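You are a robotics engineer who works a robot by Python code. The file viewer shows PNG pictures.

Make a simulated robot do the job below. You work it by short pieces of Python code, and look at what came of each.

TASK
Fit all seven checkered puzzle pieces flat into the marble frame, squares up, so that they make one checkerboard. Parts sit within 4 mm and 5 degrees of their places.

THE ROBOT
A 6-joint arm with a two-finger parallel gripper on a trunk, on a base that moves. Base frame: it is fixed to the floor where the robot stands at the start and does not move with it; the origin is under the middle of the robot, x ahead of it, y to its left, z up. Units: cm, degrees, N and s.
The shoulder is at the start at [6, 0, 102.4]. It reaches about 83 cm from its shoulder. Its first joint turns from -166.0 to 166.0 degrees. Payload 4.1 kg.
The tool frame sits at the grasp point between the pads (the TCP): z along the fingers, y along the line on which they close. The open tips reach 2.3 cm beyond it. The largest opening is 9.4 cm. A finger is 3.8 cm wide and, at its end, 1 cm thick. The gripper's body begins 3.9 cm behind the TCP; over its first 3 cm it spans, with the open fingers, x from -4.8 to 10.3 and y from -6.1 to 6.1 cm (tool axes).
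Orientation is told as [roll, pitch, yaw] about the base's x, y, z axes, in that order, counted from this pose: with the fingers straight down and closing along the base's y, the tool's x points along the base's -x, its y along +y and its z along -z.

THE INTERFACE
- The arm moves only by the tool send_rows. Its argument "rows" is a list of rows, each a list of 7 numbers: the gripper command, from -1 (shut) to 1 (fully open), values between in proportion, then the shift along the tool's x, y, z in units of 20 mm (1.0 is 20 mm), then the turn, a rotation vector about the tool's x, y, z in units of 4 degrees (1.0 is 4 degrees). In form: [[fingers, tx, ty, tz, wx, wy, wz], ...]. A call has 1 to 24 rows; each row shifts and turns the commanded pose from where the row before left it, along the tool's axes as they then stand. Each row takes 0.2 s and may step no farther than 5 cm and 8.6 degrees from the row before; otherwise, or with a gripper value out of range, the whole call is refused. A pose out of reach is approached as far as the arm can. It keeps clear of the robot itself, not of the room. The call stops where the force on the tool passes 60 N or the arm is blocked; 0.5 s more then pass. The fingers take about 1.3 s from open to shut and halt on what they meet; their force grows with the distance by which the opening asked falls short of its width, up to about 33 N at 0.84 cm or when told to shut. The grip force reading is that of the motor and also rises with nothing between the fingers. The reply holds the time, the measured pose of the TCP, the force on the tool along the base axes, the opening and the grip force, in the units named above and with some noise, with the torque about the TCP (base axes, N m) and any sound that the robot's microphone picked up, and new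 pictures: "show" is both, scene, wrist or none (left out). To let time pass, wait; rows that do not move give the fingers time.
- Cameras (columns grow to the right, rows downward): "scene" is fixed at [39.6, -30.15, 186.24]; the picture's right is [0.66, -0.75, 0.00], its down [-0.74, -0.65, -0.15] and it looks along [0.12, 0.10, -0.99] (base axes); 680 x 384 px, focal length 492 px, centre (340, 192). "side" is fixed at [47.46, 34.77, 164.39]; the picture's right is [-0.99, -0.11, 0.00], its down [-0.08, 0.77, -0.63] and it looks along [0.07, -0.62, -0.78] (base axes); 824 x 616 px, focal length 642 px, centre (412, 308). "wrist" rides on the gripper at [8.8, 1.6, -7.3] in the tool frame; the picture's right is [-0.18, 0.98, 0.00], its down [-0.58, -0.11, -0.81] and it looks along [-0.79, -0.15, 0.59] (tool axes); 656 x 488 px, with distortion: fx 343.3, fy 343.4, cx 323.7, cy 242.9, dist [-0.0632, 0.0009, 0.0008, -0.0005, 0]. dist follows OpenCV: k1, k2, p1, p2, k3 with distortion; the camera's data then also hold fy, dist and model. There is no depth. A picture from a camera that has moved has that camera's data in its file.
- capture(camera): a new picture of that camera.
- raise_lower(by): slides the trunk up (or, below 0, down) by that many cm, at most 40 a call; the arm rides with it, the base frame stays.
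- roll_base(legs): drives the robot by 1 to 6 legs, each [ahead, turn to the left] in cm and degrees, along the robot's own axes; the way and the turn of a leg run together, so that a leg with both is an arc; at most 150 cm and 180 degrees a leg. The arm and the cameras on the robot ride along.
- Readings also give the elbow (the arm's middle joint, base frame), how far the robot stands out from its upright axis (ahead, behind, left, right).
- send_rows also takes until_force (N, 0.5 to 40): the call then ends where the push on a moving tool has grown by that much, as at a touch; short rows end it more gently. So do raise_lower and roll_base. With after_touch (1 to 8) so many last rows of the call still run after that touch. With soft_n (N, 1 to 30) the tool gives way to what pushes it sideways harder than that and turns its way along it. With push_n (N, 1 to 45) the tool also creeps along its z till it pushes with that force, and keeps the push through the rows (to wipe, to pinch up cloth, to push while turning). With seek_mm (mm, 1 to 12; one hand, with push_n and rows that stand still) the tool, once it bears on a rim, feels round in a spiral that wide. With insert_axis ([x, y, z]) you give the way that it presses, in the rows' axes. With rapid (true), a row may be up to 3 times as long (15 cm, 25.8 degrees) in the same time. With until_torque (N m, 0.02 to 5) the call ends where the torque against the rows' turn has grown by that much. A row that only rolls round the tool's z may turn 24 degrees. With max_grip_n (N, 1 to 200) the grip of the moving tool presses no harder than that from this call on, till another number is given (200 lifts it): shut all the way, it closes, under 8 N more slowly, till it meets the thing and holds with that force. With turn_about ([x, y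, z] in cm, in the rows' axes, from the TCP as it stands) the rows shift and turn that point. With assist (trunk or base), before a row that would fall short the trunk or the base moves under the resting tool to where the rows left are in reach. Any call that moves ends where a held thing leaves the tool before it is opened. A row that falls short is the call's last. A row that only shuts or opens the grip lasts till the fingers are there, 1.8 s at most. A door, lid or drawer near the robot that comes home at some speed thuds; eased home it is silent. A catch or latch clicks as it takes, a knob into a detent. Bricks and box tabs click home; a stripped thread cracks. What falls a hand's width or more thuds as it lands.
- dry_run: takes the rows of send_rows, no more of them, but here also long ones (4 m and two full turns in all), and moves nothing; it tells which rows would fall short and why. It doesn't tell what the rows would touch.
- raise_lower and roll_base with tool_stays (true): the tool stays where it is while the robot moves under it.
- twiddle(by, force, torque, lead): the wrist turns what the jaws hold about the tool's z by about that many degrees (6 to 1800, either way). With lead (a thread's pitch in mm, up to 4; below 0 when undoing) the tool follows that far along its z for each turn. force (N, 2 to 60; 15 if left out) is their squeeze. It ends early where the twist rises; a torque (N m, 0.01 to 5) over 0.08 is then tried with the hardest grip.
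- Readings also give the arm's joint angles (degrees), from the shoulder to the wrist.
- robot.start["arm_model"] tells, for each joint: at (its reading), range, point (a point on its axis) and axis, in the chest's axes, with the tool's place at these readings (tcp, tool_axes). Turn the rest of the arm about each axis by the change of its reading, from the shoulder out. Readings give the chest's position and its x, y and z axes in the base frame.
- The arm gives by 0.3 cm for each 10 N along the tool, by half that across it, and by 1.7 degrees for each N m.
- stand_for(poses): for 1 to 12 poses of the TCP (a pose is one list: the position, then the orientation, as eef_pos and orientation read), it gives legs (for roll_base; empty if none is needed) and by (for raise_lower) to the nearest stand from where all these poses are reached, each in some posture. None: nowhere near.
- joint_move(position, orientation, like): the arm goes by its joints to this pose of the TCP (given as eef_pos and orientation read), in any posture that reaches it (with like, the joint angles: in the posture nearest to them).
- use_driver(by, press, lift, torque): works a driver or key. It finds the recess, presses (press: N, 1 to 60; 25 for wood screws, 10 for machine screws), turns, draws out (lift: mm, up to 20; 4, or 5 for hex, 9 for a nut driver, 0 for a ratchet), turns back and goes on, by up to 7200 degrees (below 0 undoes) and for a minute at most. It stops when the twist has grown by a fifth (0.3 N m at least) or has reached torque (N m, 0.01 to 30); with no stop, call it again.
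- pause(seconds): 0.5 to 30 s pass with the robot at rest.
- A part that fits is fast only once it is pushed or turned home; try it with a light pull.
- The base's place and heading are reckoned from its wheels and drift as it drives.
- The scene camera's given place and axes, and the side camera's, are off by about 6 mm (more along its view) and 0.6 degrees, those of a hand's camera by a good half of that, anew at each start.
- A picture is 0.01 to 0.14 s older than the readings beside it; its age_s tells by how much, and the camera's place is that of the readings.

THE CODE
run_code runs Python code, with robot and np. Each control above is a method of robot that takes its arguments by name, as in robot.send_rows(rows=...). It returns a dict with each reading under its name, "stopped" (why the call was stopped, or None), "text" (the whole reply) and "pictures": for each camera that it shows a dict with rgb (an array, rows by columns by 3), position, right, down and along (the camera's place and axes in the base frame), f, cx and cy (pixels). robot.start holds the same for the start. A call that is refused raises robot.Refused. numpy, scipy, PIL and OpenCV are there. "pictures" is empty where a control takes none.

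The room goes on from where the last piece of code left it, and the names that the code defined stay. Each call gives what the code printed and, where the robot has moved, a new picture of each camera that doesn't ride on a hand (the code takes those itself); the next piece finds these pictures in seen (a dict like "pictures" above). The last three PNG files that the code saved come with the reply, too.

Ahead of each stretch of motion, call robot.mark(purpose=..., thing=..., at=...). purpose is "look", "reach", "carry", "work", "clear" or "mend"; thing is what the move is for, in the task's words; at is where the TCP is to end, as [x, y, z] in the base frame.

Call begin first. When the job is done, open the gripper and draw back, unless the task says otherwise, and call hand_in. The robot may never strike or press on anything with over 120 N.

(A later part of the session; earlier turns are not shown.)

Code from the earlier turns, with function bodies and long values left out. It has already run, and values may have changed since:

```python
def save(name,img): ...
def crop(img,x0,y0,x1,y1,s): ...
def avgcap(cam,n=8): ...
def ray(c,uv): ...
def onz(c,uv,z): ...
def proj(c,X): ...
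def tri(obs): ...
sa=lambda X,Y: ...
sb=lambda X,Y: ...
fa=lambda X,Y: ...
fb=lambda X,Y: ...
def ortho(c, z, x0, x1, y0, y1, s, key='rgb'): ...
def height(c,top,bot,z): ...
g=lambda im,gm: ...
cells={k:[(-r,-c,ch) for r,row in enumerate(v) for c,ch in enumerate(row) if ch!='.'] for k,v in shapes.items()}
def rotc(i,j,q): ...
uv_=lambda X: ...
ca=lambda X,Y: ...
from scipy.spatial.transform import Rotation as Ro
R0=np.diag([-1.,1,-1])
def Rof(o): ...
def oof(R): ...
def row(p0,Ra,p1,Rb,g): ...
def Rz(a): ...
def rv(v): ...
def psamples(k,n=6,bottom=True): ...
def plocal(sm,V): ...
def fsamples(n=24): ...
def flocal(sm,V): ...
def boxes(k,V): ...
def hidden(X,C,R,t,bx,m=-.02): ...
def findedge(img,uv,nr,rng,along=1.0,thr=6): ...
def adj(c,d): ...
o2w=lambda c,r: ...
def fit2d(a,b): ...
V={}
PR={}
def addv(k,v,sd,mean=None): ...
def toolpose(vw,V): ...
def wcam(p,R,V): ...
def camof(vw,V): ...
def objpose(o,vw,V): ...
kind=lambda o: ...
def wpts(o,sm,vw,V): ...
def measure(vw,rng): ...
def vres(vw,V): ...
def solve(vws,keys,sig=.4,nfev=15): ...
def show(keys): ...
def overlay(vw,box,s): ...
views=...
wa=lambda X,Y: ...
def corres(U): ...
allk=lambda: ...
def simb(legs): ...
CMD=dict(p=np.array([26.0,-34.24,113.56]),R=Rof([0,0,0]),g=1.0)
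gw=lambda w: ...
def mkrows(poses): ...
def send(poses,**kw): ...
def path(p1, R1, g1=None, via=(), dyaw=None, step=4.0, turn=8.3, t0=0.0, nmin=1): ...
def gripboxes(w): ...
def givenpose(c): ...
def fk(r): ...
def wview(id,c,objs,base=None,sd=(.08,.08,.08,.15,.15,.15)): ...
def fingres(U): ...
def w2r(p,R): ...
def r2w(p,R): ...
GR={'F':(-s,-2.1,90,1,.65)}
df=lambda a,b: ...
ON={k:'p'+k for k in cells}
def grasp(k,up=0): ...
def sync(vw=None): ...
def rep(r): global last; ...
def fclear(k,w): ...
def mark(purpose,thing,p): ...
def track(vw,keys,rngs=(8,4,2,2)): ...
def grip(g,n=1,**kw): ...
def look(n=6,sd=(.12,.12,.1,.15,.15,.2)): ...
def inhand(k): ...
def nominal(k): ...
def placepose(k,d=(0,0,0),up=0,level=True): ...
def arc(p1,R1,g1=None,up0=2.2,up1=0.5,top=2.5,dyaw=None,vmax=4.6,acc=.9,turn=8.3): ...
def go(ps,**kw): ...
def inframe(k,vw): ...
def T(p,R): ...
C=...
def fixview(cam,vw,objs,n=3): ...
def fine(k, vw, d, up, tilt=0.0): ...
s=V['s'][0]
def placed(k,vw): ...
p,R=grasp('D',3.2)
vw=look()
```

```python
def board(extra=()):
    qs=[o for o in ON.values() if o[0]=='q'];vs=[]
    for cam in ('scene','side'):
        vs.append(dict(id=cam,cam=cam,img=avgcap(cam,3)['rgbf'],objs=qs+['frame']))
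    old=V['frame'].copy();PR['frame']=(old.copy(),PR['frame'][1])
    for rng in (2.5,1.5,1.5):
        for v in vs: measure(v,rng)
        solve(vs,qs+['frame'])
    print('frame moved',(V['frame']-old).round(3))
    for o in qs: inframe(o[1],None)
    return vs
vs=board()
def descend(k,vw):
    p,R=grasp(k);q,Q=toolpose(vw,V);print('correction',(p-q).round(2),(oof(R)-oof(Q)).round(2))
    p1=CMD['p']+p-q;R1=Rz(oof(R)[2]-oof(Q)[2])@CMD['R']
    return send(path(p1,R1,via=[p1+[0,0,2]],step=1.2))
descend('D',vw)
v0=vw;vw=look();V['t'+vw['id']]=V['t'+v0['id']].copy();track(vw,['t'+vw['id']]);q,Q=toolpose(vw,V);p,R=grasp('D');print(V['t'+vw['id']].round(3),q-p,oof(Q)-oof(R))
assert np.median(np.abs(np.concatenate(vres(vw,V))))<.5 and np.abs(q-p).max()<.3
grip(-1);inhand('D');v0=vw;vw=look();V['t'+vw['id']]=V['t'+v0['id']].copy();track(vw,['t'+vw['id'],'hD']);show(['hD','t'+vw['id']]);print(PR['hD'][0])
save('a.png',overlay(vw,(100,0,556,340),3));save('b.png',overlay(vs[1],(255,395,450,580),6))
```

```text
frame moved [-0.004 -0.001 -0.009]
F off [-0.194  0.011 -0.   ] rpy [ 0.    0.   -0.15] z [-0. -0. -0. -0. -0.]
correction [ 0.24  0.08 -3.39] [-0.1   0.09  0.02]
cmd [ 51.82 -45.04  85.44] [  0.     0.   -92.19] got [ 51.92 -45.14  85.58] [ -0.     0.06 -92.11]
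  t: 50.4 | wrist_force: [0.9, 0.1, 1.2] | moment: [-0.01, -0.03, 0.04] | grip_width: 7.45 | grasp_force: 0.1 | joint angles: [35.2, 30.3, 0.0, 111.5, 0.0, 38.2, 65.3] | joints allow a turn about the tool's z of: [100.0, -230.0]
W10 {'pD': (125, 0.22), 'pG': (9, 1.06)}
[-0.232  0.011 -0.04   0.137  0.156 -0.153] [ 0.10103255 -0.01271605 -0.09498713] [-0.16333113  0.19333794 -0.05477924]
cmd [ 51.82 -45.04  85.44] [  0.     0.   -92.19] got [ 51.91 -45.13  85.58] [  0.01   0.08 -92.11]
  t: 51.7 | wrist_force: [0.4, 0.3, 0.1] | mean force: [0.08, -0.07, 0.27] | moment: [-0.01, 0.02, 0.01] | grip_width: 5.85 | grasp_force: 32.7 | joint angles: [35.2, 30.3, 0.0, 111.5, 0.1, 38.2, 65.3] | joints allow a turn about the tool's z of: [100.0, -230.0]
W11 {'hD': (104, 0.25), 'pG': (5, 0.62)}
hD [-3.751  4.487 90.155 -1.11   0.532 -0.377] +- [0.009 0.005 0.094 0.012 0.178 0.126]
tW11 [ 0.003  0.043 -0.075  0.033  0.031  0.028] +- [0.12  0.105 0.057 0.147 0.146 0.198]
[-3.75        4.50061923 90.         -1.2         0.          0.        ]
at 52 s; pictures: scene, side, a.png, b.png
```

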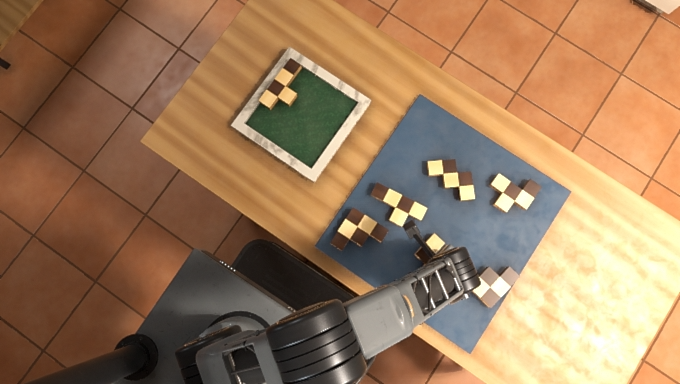

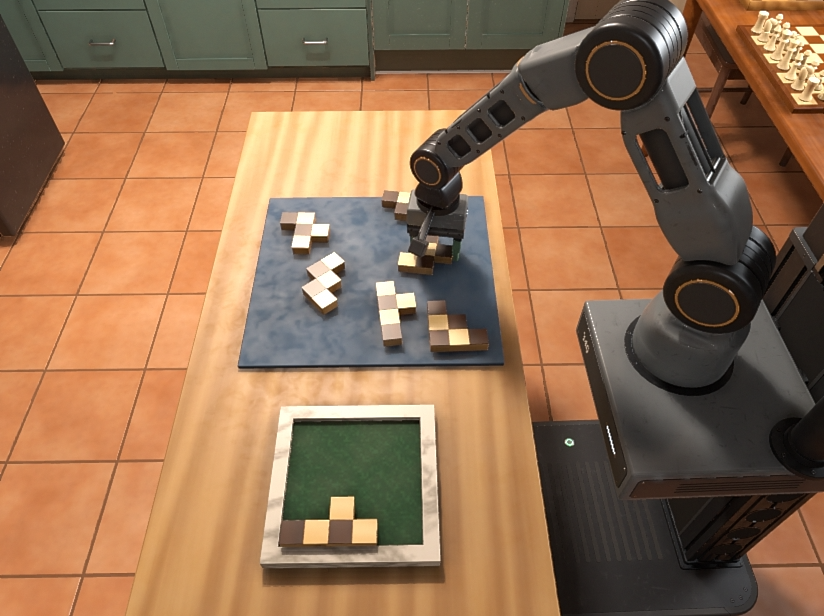

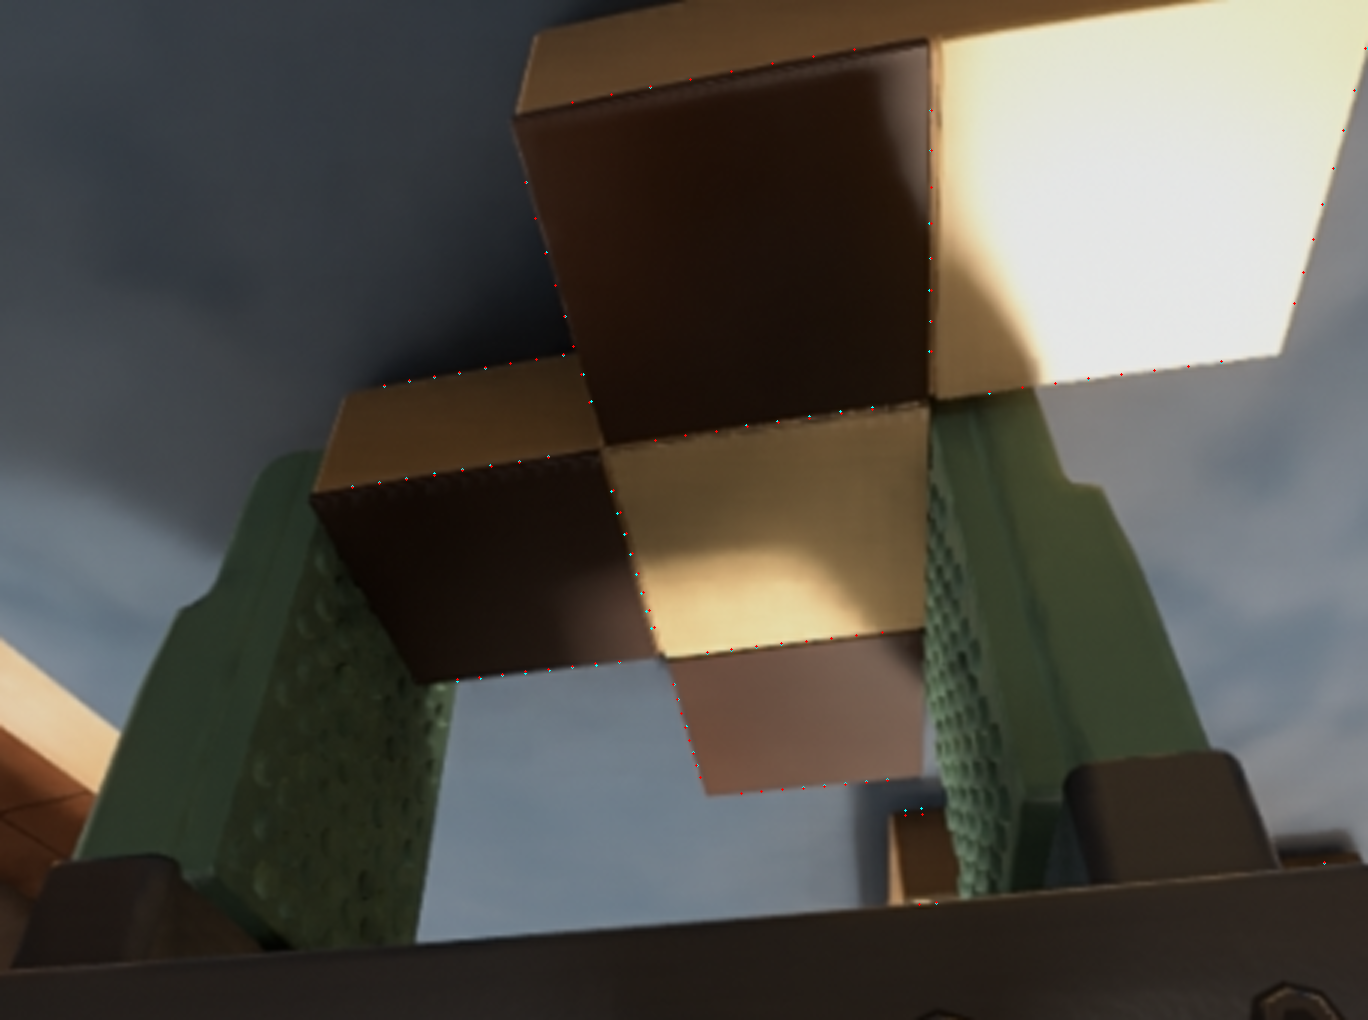

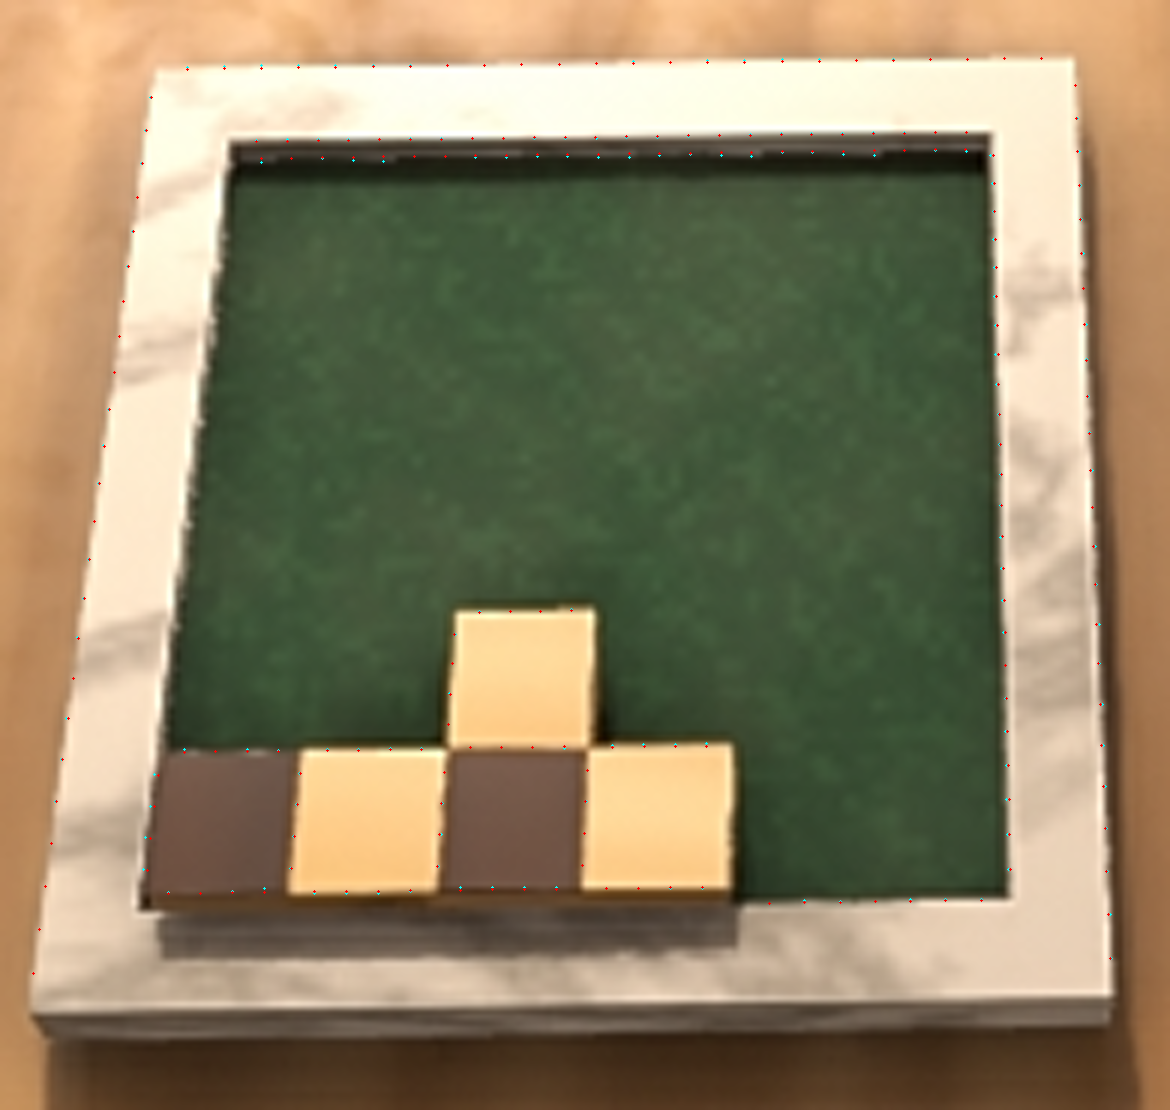

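```python
addv('zq',.93,.15)
def objpose(o,vw,V):
    if o=='frame': v=V[o];return Rz(v[2]),np.array([v[0],v[1],V['zf'][0]])
    v=V[o]
    if o[0]=='p': return Rz(v[2]),np.array([v[0],v[1],V['zt'][0]])
    if o[0]=='q':
        R,t=objpose('frame',vw,V);return R@Rz(v[2]),t+R@[v[0],v[1],V['zq'][0]]
    if o[0]=='h':
        p,R=toolpose(vw,V);R=R@R0;return R@rv([v[4],v[5],0])@Rz(v[2]),p+R@[v[0],v[1],v[3]]
def placepose(k,d=(0,0,0),up=0):
    v=nominal(k)+d;Rf,tf=objpose('frame',None,V);Rp=Rf@Rz(v[2]);tp=tf+Rf@[v[0],v[1],V['zq'][0]+up]
    h=V[ON[k]];Rt=Rp@Rz(h[2]).T
    return tp-Rt@[h[0],h[1],h[3]],Rt@R0
def inframe(k,vw):
    R,t=objpose(ON[k],vw,V);Rf,tf=objpose('frame',vw,V);n=nominal(k);s=V['s'][0]
    cs=np.array([[i*s,j*s,0] for i,j,_ in cells[k]]);X=(cs@R.T+t-tf)@Rf;N=cs@Rz(n[2]).T+[n[0],n[1],V['zq'][0]]
    e=Ro.from_matrix(Rf.T@R@Rz(-n[2])).as_euler('xyz',degrees=True)
    print(k,'off',(X-N).mean(0).round(3),'rpy',e.round(2));return (X-N).mean(0),e
p,R=placepose('D',(-.1,-.3,0),2.4)
mark('carry','second checkered puzzle piece',placepose('D')[0])
r=go(arc(p,R))
vw=look();track(vw,['t'+vw['id']],(14,8,4));track(vw,['t'+vw['id'],'hD'],(3,2));show(['hD','t'+vw['id']]);inframe('D',vw)
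save('a.png',overlay(vw,(0,0,656,340),2))
```

```text
cmd [61.91 -0.7  88.24] [  0.     0.   -83.36] got [62.03 -0.73 88.35] [ -0.08   0.08 -83.52]
  t: 55.3 | wrist_force: [0.2, 0.5, 0.2] | moment: [0.03, 0.06, 0.01] | grip_width: 5.85 | grasp_force: 32.7 | joint angles: [-19.2, 44.7, 0.0, 79.6, 0.0, 55.8, 111.2] | joints allow a turn about the tool's z of: [60.0, -280.0]
W12 {'hD': (105, 0.38), 'qF': (27, 0.43), 'frame': (169, 0.2)}
W12 {'hD': (105, 0.26), 'qF': (27, 0.32), 'frame': (168, 0.17)}
hD [-3.748  4.495 90.291 -1.117  0.818 -0.468] +- [0.009 0.007 0.112 0.013 0.208 0.124]
tW12 [ 0.087  0.036 -0.066 -0.004  0.157 -0.133] +- [0.011 0.01  0.011 0.056 0.056 0.09 ]
D off [ 0.122 -0.334  2.407] rpy [-0.38 -0.58 -0.16]
at 55 s; pictures: scene, side, a.png
```

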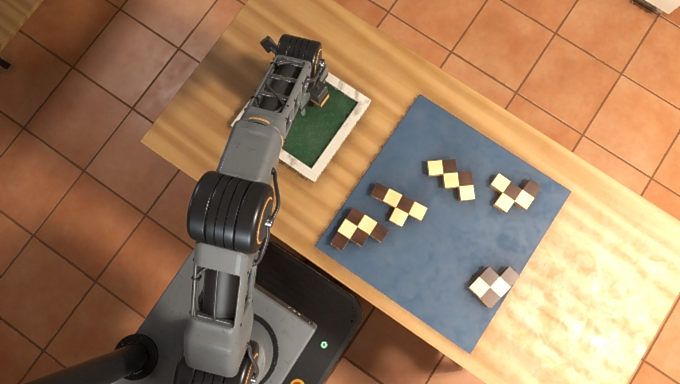

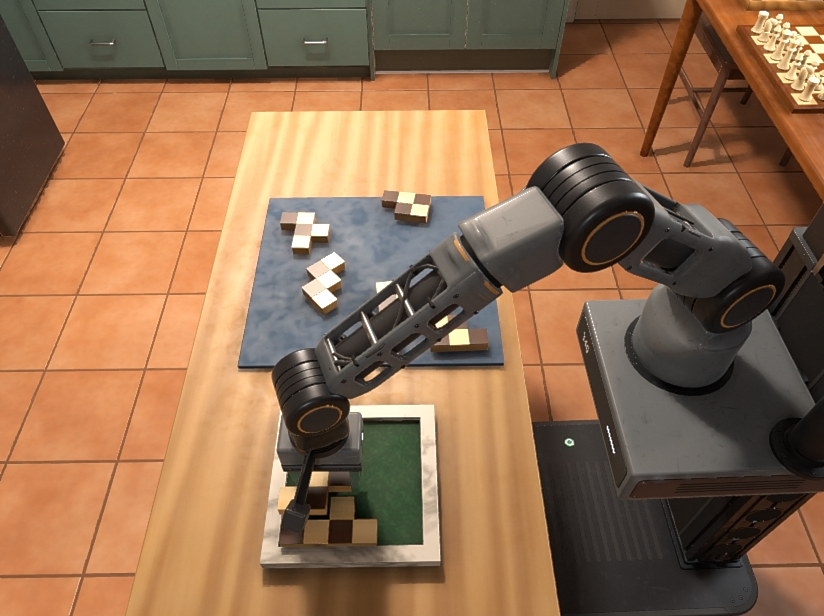

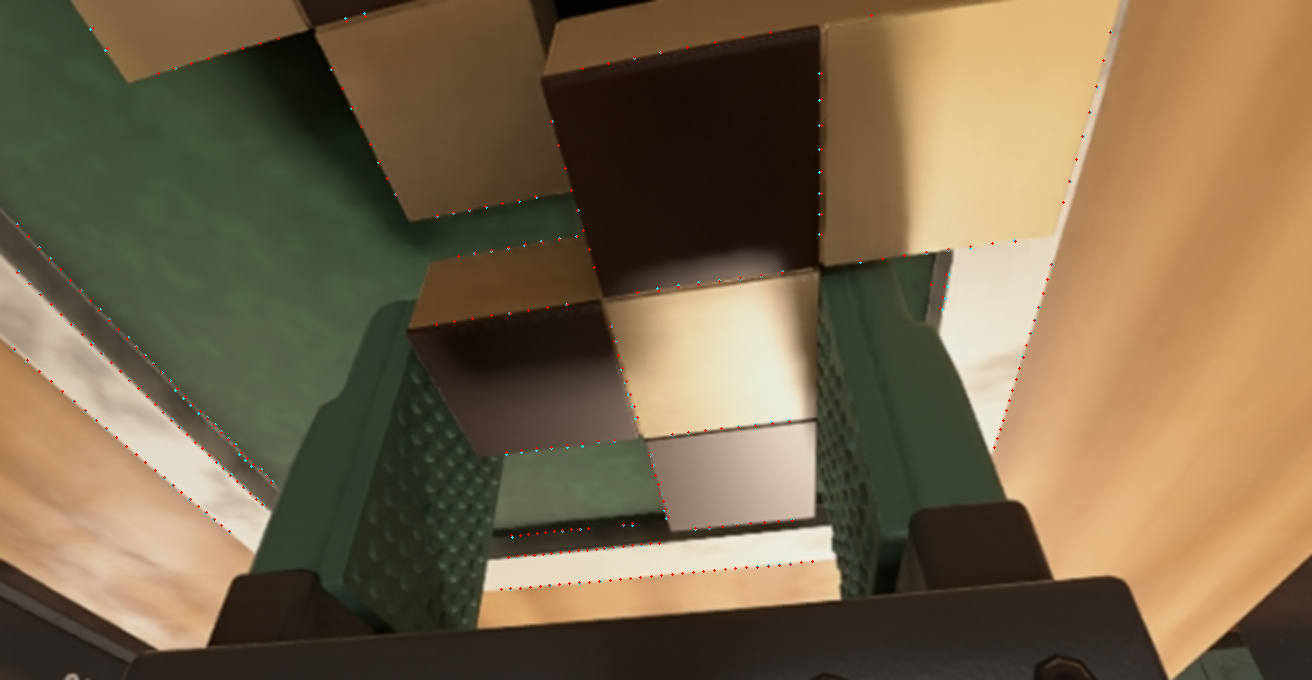

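```python
PR['hD'][1][4:]=.15
solve([vw]+vs,['t'+vw['id'],'hD','qF','zq']);show(['hD','zq']);inframe('F',None)
def finepath(k,vw,wps,**kw):
    import io,contextlib
    ps=[]
    with contextlib.redirect_stdout(io.StringIO()):
        for w in wps:
            p,R=fine(k,vw,(w[0],w[1],w[3] if len(w)>3 else 0),w[2]);ps.append((p,R,CMD['g']))
    r=send(ps,**kw)
    if r['stopped']: sync()
    return r
def relook(k):
    v0=views[-1];vw=look();V['t'+vw['id']]=V['t'+v0['id']].copy();track(vw,['t'+vw['id']],(8,4,2));show(['t'+vw['id']]);inframe(k,vw)
    save('a.png',overlay(vw,(0,0,656,340),2));return vw
inframe('D',vw)
r=finepath('D',vw,[(.08,-.3,2.05),(.03,-.3,1.55),(-.15,-.28,1.15),(-.2,-.25,.75),(-.2,-.22,.45),(-.2,-.2,.3)],until_force=4)
vw=relook('D')
```

```text
hD [-3.75   4.511 90.02  -1.116  0.076 -0.167] +- [0.007 0.005 0.086 0.009 0.118 0.083]
zq [1.025] +- [0.021]
F off [-0.219  0.064  0.   ] rpy [ 0.    0.   -0.11]
D off [ 0.067 -0.282  2.375] rpy [-0.08 -0.1  -0.34]
cmd [61.65 -0.66 86.16] [  0.     0.   -83.02] got [61.72 -0.67 86.39] [ -0.13  -0.01 -83.04]
  t: 56.8 | wrist_force: [0.3, 0.1, -0.4] | moment: [-0.01, -0.01, 0.02] | grip_width: 5.85 | grasp_force: 33.1 | joint angles: [-19.3, 46.3, 0.0, 80.7, 0.0, 53.1, 110.8] | joints allow a turn about the tool's z of: [60.0, -280.0]
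W13 {'hD': (95, 0.42), 'qF': (38, 0.1), 'frame': (160, 0.12)}
tW13 [ 0.03  -0.05  -0.216  0.067 -0.089 -0.062] +- [0.007 0.005 0.004 0.037 0.038 0.061]
D off [-0.247 -0.285  0.238] rpy [-0.13 -0.05  0.12]
at 57 s; pictures: scene, side, a.png
```

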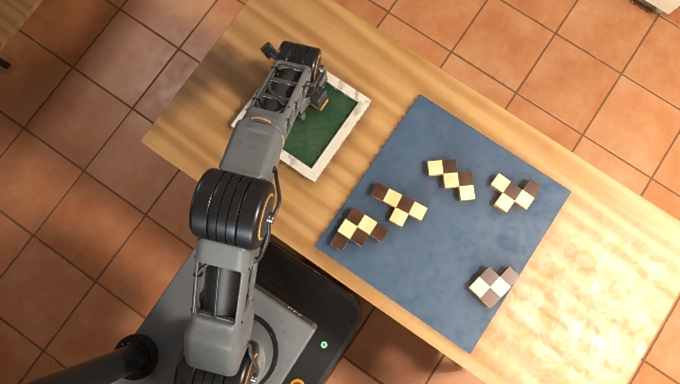

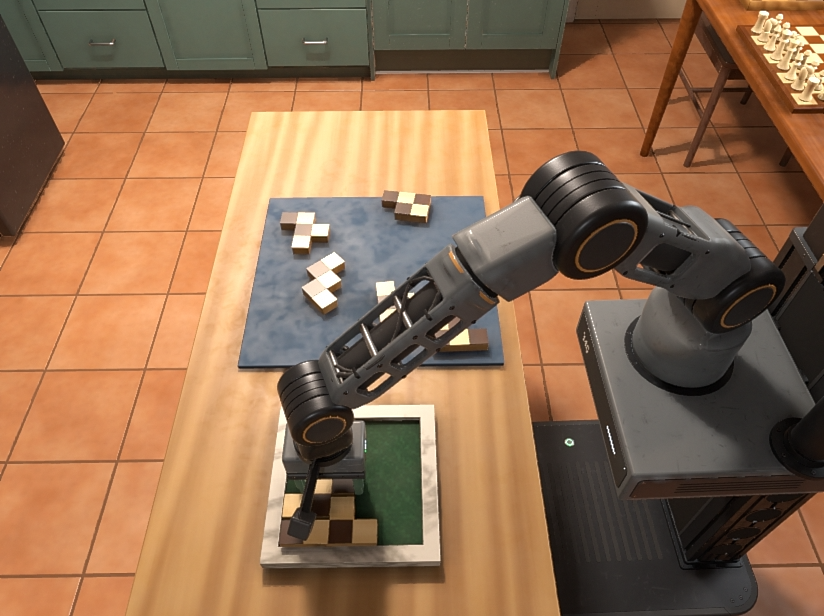

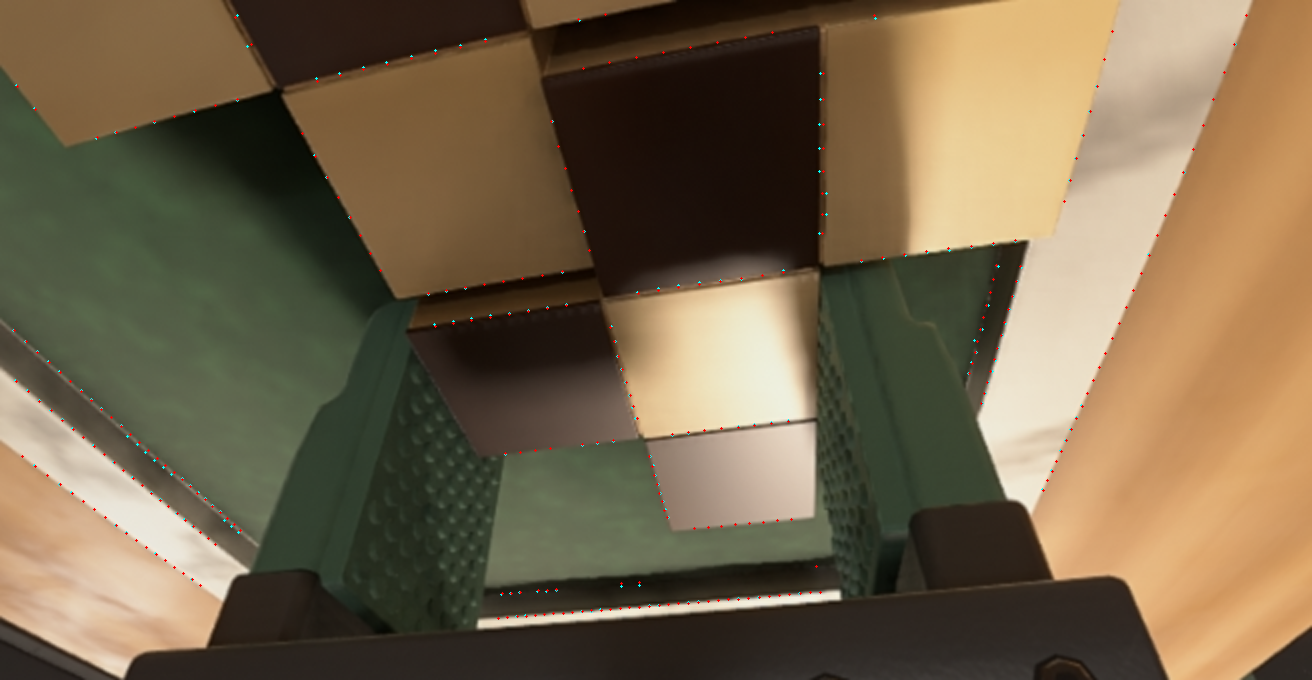

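```python
r=finepath('D',vw,[(-.24,-.1,.2),(-.24,.08,.13),(-.24,.17,.02)],until_force=5)
vw=relook('D');track(vw,['t'+vw['id'],'qF'],(3,2));inframe('F',None);inframe('D',vw)
```

```text
cmd [61.6  -0.2  85.95] [  0.     0.   -83.14] got [61.79 -0.27 85.93] [ -0.02  -0.06 -83.03]
  t: 57.8 | wrist_force: [-0.2, -1.0, 0.5] | moment: [0.02, -0.01, -0.06] | grip_width: 5.85 | grasp_force: 32.8 | joint angles: [-19.7, 46.7, 0.0, 80.5, 0.0, 52.8, 111.2] | joints allow a turn about the tool's z of: [60.0, -280.0]
W14 {'hD': (71, 0.49), 'qF': (30, 0.27), 'frame': (123, 0.18)}
tW14 [-0.117 -0.066 -0.025  0.013 -0.043 -0.123] +- [0.01  0.007 0.005 0.073 0.057 0.076]
D off [-0.284  0.098 -0.028] rpy [-0.22 -0.1   0.07]
W14 {'hD': (80, 0.5), 'qF': (31, 0.26), 'frame': (135, 0.14)}
F off [-0.289 -0.268  0.   ] rpy [0.   0.   0.42]
D off [-0.317 -0.238 -0.007] rpy [-0.24 -0.23  0.17]
at 58 s; pictures: scene, side, a.png
```

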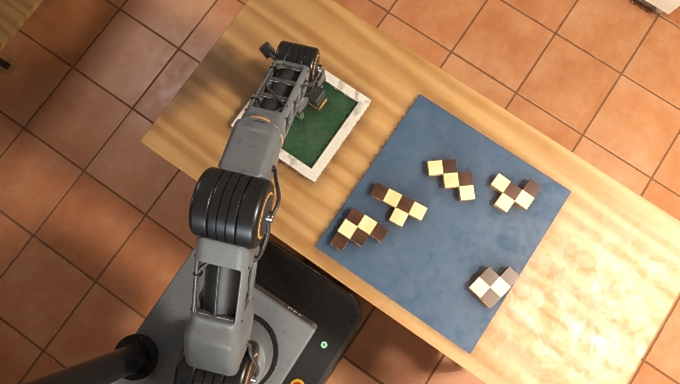

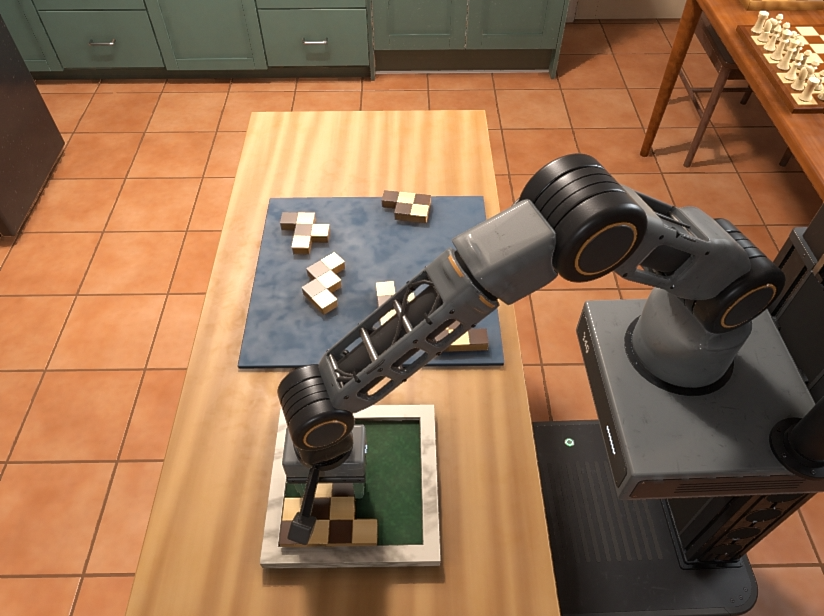

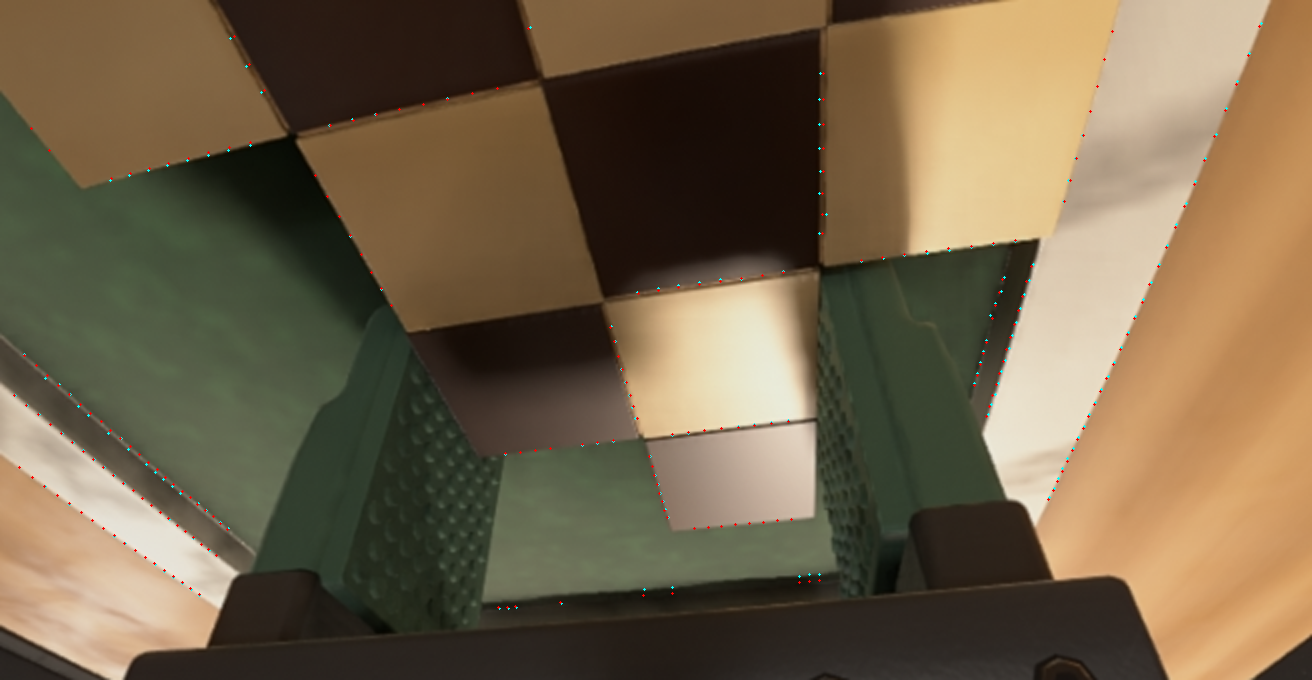

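```python
V['qF'][1]+=.33;V['t'+vw['id']][1]+=.33
GR['B']=(-.5*s,-6.7,-90,2,.72);print(fclear('B',6.9))
def release(k,vw,name,w):
    placed(k,vw);mark('clear',name+' checkered puzzle piece',CMD['p']+[0,0,2.2]);grip(gw(w))
def approach(k,name,w,**kw):
    p,R=grasp(k,2.8);mark('reach',name+' checkered puzzle piece',grasp(k)[0])
    go(arc(p,R,gw(w),**kw));vw=look();track(vw,['t'+vw['id']],(12,8,4,2,2));show(['t'+vw['id']]);save('a.png',overlay(vw,(0,0,656,340),2));return vw
release('D',vw,'second',6.9)
vw=approach('B','third',6.9)
vs=board();save('b.png',overlay(vs[1],(255,395,450,580),6))
```

```text
{'A': 0.35, 'B': 0.45}
cmd [61.6  -0.2  85.95] [  0.     0.   -83.14] got [61.78 -0.26 85.92] [ -0.04  -0.04 -83.03]
  t: 58.5 | wrist_force: [-0.3, 0.6, 0.1] | mean force: [0.22, -0.17, -0.11] | moment: [0.03, -0.01, 0.0] | grip_width: 6.87 | grasp_force: 0.1 | joint angles: [-19.8, 46.7, 0.0, 80.5, 0.0, 52.8, 111.2] | joints allow a turn about the tool's z of: [60.0, -280.0]
cmd [ 57.19 -32.66  88.81] [  0.     0.   -76.42] got [ 57.28 -32.87  89.02] [  0.07   0.08 -76.71]
  t: 61.5 | wrist_force: [-0.4, -0.5, -0.9] | moment: [0.03, -0.01, 0.01] | grip_width: 6.87 | grasp_force: 0.0 | joint angles: [17.5, 27.9, 0.0, 107.9, 0.2, 44.3, 67.5] | joints allow a turn about the tool's z of: [100.0, -240.0]
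W15 {'pA': (60, 0.19), 'pB': (100, 0.2), 'pC': (105, 0.21), 'pE': (9, 0.27)}
tW15 [-0.185  0.066 -0.105 -0.052  0.157 -0.172] +- [0.007 0.008 0.007 0.078 0.045 0.029]
frame moved [-0.    -0.001  0.006]
D off [-0.318  0.129  0.   ] rpy [0.   0.   0.04]
F off [-0.246  0.067  0.   ] rpy [ 0.    0.   -0.04]
at 62 s; pictures: scene, side, a.png, b.png
```

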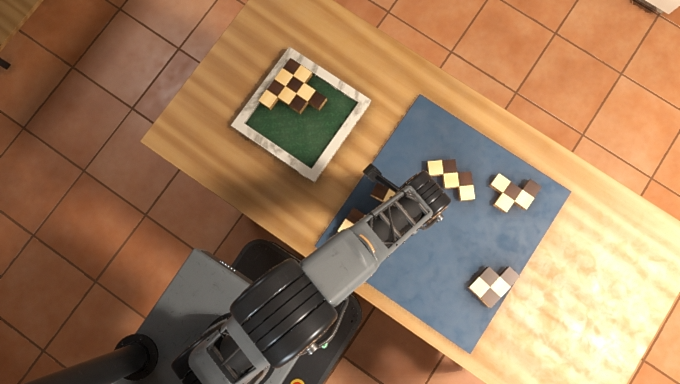

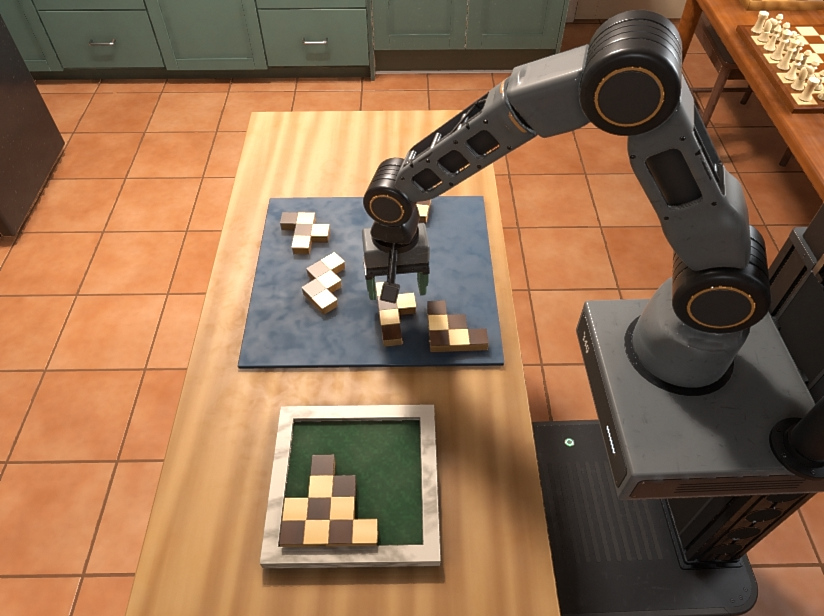

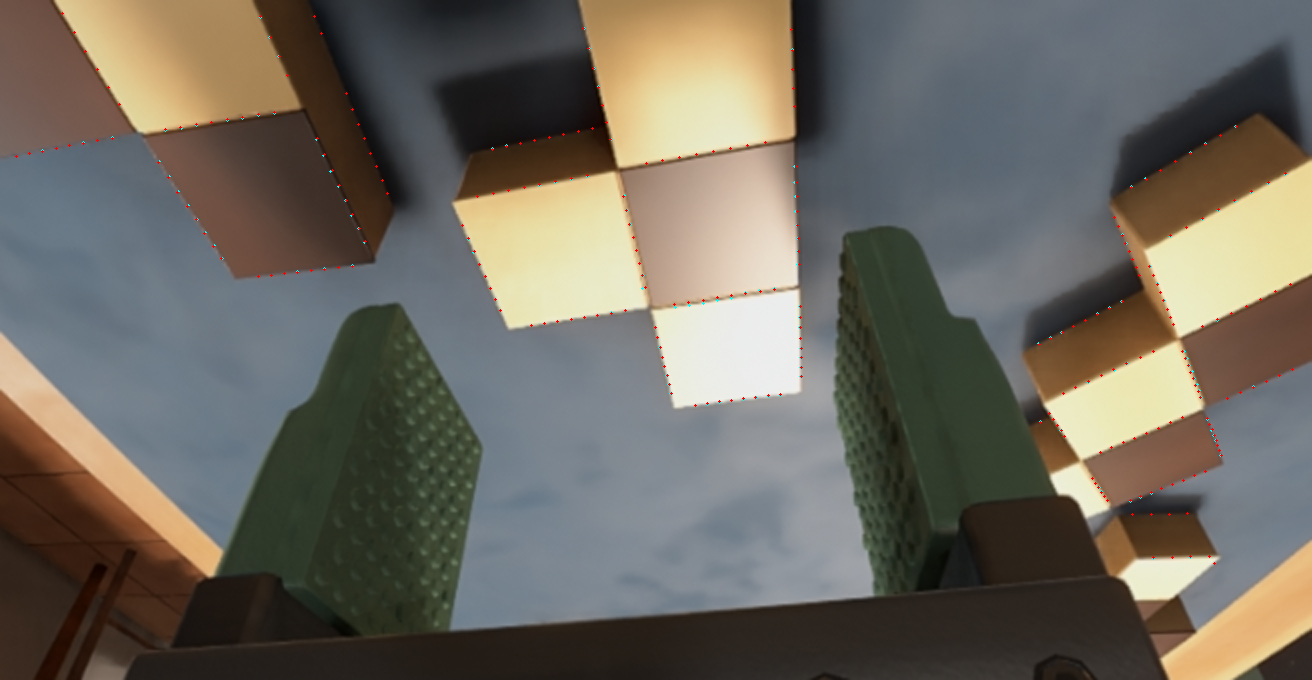

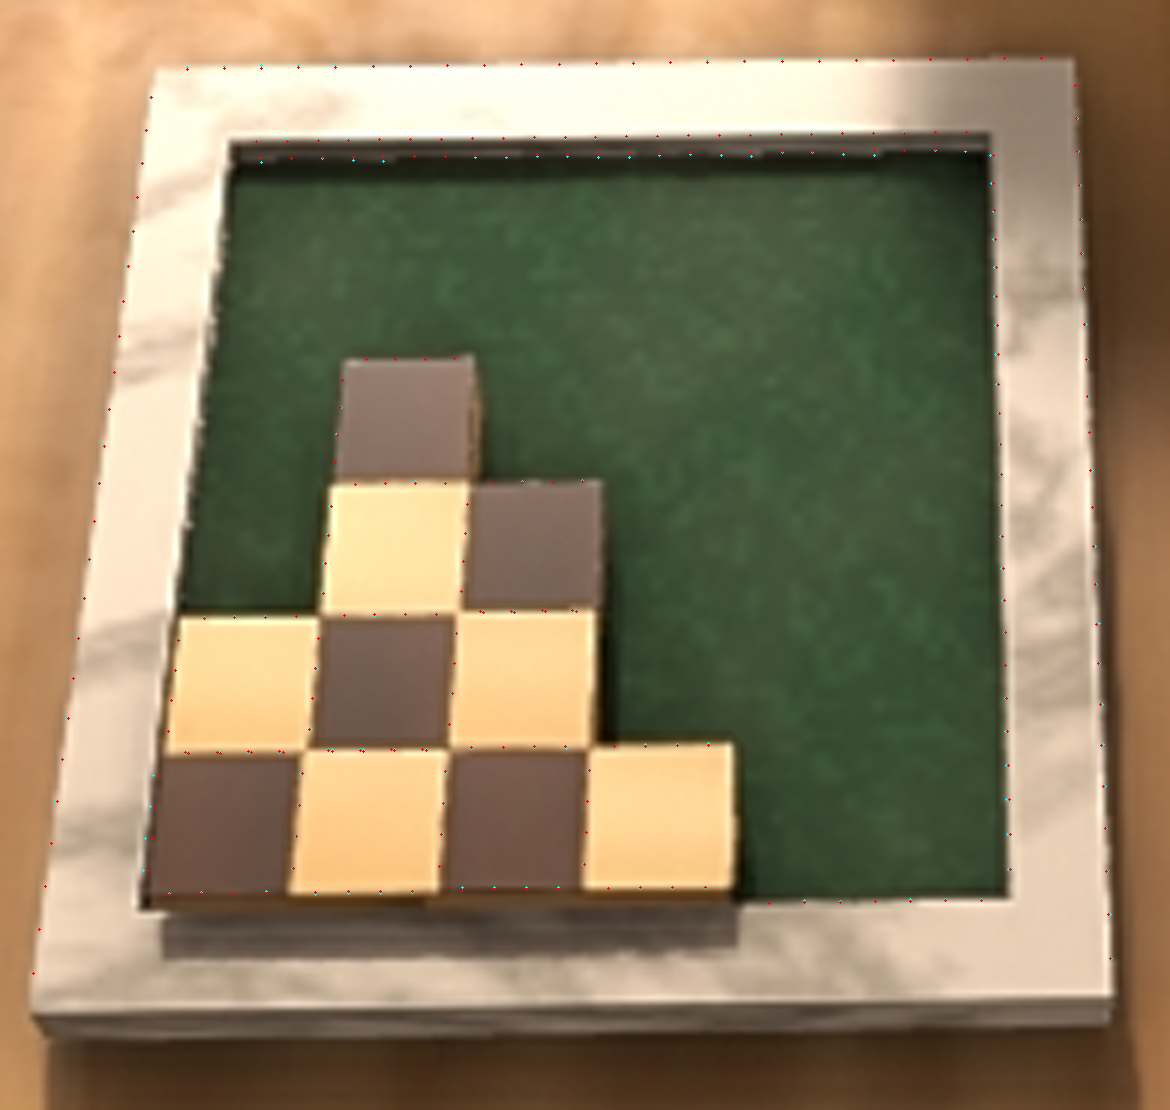

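```python
def pick(k,vw):
    descend(k,vw)
    v0=vw;vw=look();V['t'+vw['id']]=V['t'+v0['id']].copy();track(vw,['t'+vw['id']]);q,Q=toolpose(vw,V);p,R=grasp(k);print('at grasp',(q-p).round(2),(oof(Q)-oof(R)).round(2))
    save('a.png',overlay(vw,(0,0,656,340),2))
    assert np.median(np.abs(np.concatenate(vres(vw,V))))<.5 and np.abs(q-p).max()<.22 and np.linalg.norm(last['wrist_force'])<2.5
    return shut(k,vw)
def shut(k,vw):
    q,Q=toolpose(vw,V);tl=np.degrees(Ro.from_matrix((Q@R0).T@Rz(oof(Q)[2])).as_rotvec())
    grip(-1);inhand(k);PR['h'+k][0][4:]=tl[:2];PR['h'+k][1][4:]=.15
    v0=vw;vw=look();V['t'+vw['id']]=V['t'+v0['id']].copy();track(vw,['t'+vw['id'],'h'+k]);show(['h'+k]);print(PR['h'+k][0])
    save('b.png',overlay(vw,(0,0,656,340),2))
    assert abs(last['grip_width']-(GR[k][3]*3-.16))<.15
    return vw
def carry(k,name,d,up=2.4,**kw):
    p,R=placepose(k,d,up);mark('carry',name+' checkered puzzle piece',placepose(k)[0]);go(arc(p,R,**kw))
    vw=look();track(vw,['t'+vw['id']],(14,8,4));track(vw,['t'+vw['id'],'h'+k],(3,2));show(['h'+k,'t'+vw['id']]);inframe(k,vw)
    save('a.png',overlay(vw,(0,0,656,340),2));return vw
vw=pick('B',vw)
vw=carry('B','third',(-.17,-.1,0))
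```

```text
correction [ 0.1   0.15 -2.9 ] [ 0.09 -0.06  0.46]
cmd [ 57.3  -32.51  85.91] [  0.     0.   -75.96] got [ 57.18 -32.66  85.91] [ -0.08   0.11 -76.27]
  t: 62.5 | wrist_force: [-0.1, -0.1, -0.2] | moment: [-0.02, -0.02, -0.01] | grip_width: 6.87 | grasp_force: 0.1 | joint angles: [17.2, 31.6, 0.0, 108.3, 0.1, 40.3, 67.3] | joints allow a turn about the tool's z of: [100.0, -240.0]
W16 {'pA': (53, 0.49), 'pB': (113, 0.36), 'pC': (72, 0.32)}
at grasp [-0.07  0.02 -0.07] [-0.05  0.13  0.09]
cmd [ 57.3  -32.51  85.91] [  0.     0.   -75.96] got [ 57.18 -32.65  85.91] [ -0.12   0.1  -76.26]
  t: 63.7 | wrist_force: [0.7, 0.0, -0.2] | mean force: [0.1, 0.12, 0.1] | moment: [-0.02, -0.01, 0.03] | grip_width: 5.86 | grasp_force: 33.3 | joint angles: [17.2, 31.6, 0.0, 108.3, 0.1, 40.3, 67.3] | joints allow a turn about the tool's z of: [100.0, -240.0]
W17 {'pA': (56, 0.24), 'hB': (88, 0.21), 'pC': (85, 0.36)}
hB [-6.658  1.508 89.988 -1.523  0.056 -0.27 ] +- [0.01  0.008 0.085 0.023 0.131 0.109]
[-6.7         1.50020641 90.         -1.58        0.04545723 -0.12990593]
cmd [65.49 -6.03 88.75] [  0.     0.   -83.19] got [65.47 -6.07 88.77] [  0.21  -0.02 -83.2 ]
  t: 66.6 | wrist_force: [-0.1, -0.1, 0.1] | moment: [-0.01, 0.04, -0.02] | grip_width: 5.86 | grasp_force: 32.9 | joint angles: [-12.6, 45.6, 0.0, 77.0, 0.0, 57.2, 104.2] | joints allow a turn about the tool's z of: [60.0, -270.0]
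W18 {'pA': (2, 1.04), 'hB': (89, 0.26), 'qD': (24, 0.18), 'frame': (106, 0.17)}
W18 {'pA': (2, 1.17), 'hB': (89, 0.25), 'qD': (24, 0.13), 'frame': (107, 0.16)}
hB [-6.654  1.51  89.971 -1.535  0.041 -0.287] +- [0.01  0.008 0.084 0.022 0.129 0.109]
tW18 [-0.053 -0.073  0.038  0.142 -0.084 -0.007] +- [0.009 0.009 0.011 0.08  0.056 0.06 ]
B off [-0.247 -0.202  2.484] rpy [-0.17 -0.35 -0.04]
at 67 s; pictures: scene, side, b.png, a.png
```

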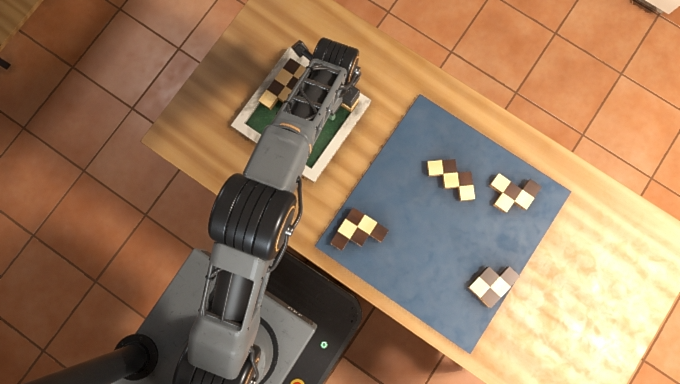

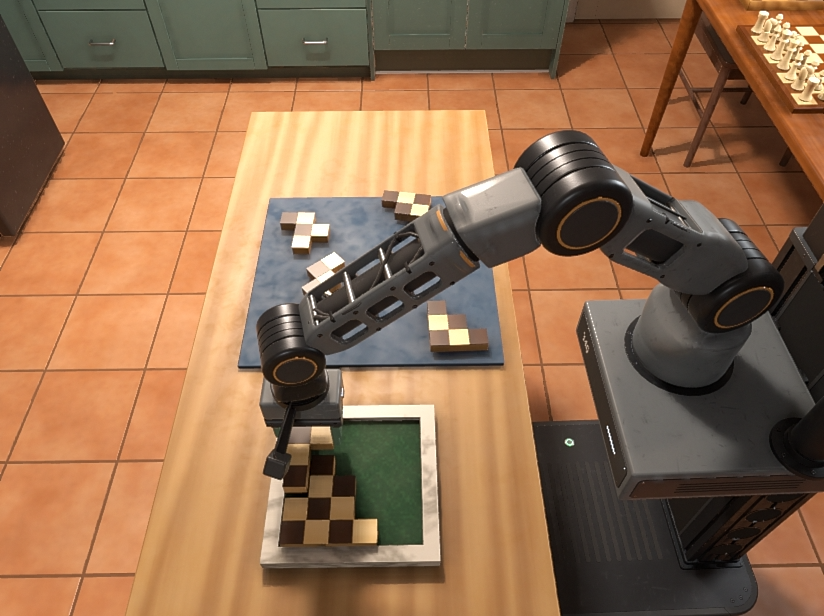

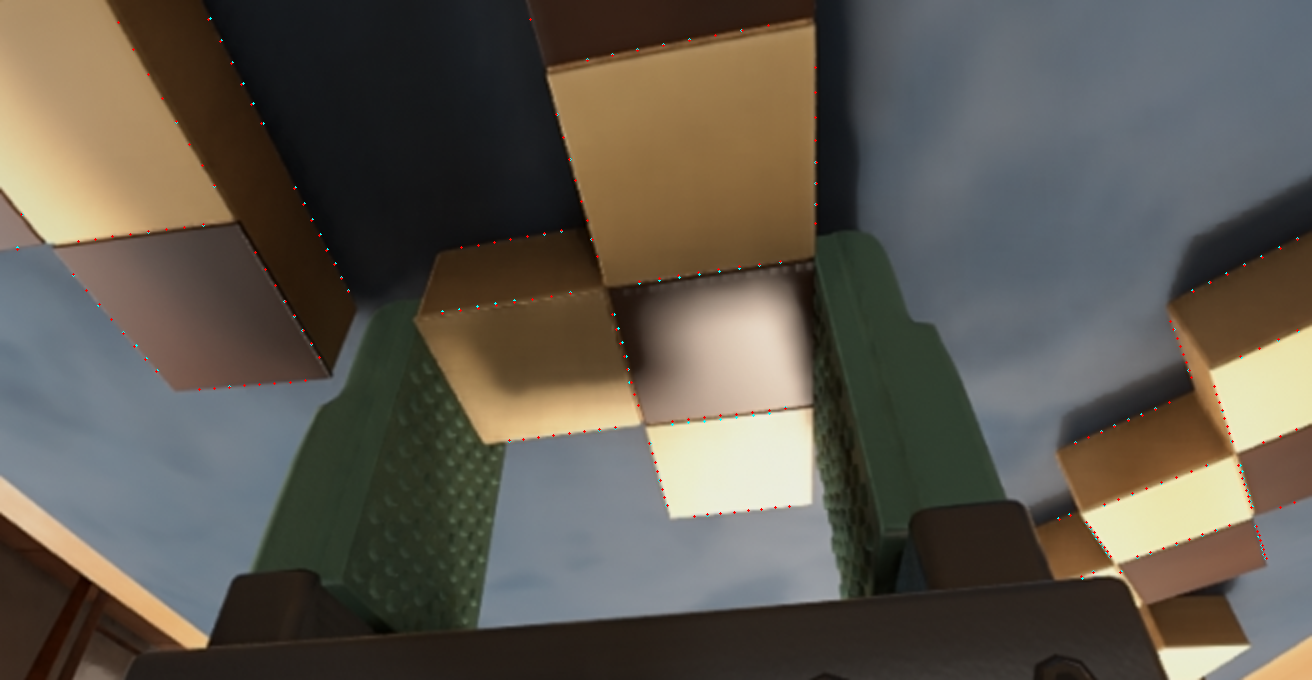

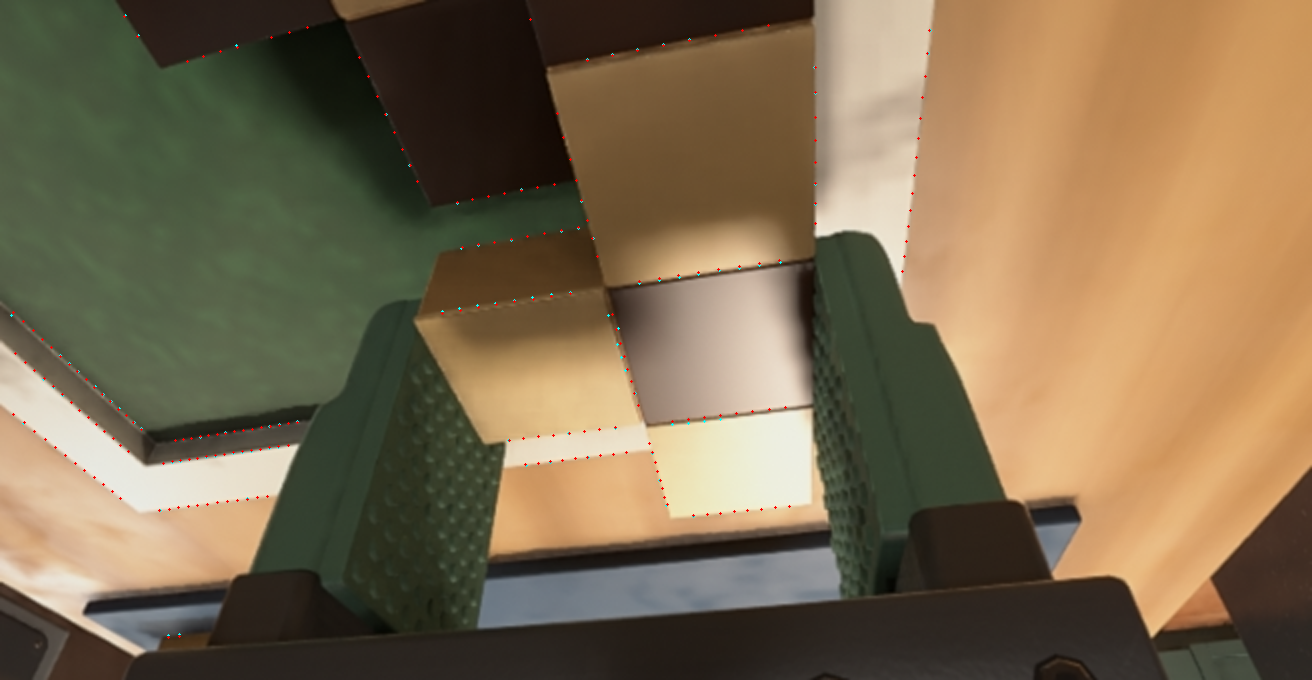

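```python
r=finepath('B',vw,[(-.19,-.1,2.1),(-.16,-.04,1.55),(-.16,.1,1.15),(-.16,.15,.8),(-.15,.16,.5),(-.13,.16,.3)],until_force=4)
vw=relook('B')
```

```text
cmd [65.57 -5.66 86.56] [  0.     0.   -83.15] got [65.61 -5.81 86.52] [  0.16   0.02 -83.1 ]
  t: 68.1 | wrist_force: [-0.4, -0.2, -0.1] | moment: [-0.01, 0.0, 0.04] | grip_width: 5.86 | grasp_force: 32.9 | joint angles: [-12.8, 48.2, 0.0, 76.5, 0.0, 55.2, 104.5] | joints allow a turn about the tool's z of: [60.0, -270.0]
W19 {'hB': (75, 0.27), 'qD': (29, 0.14), 'frame': (111, 0.23)}
tW19 [-0.046  0.038  0.027  0.073 -0.069  0.009] +- [0.007 0.007 0.008 0.057 0.044 0.056]
B off [-0.065  0.153  0.217] rpy [-0.2  -0.28  0.08]
at 68 s; pictures: scene, side, a.png
```

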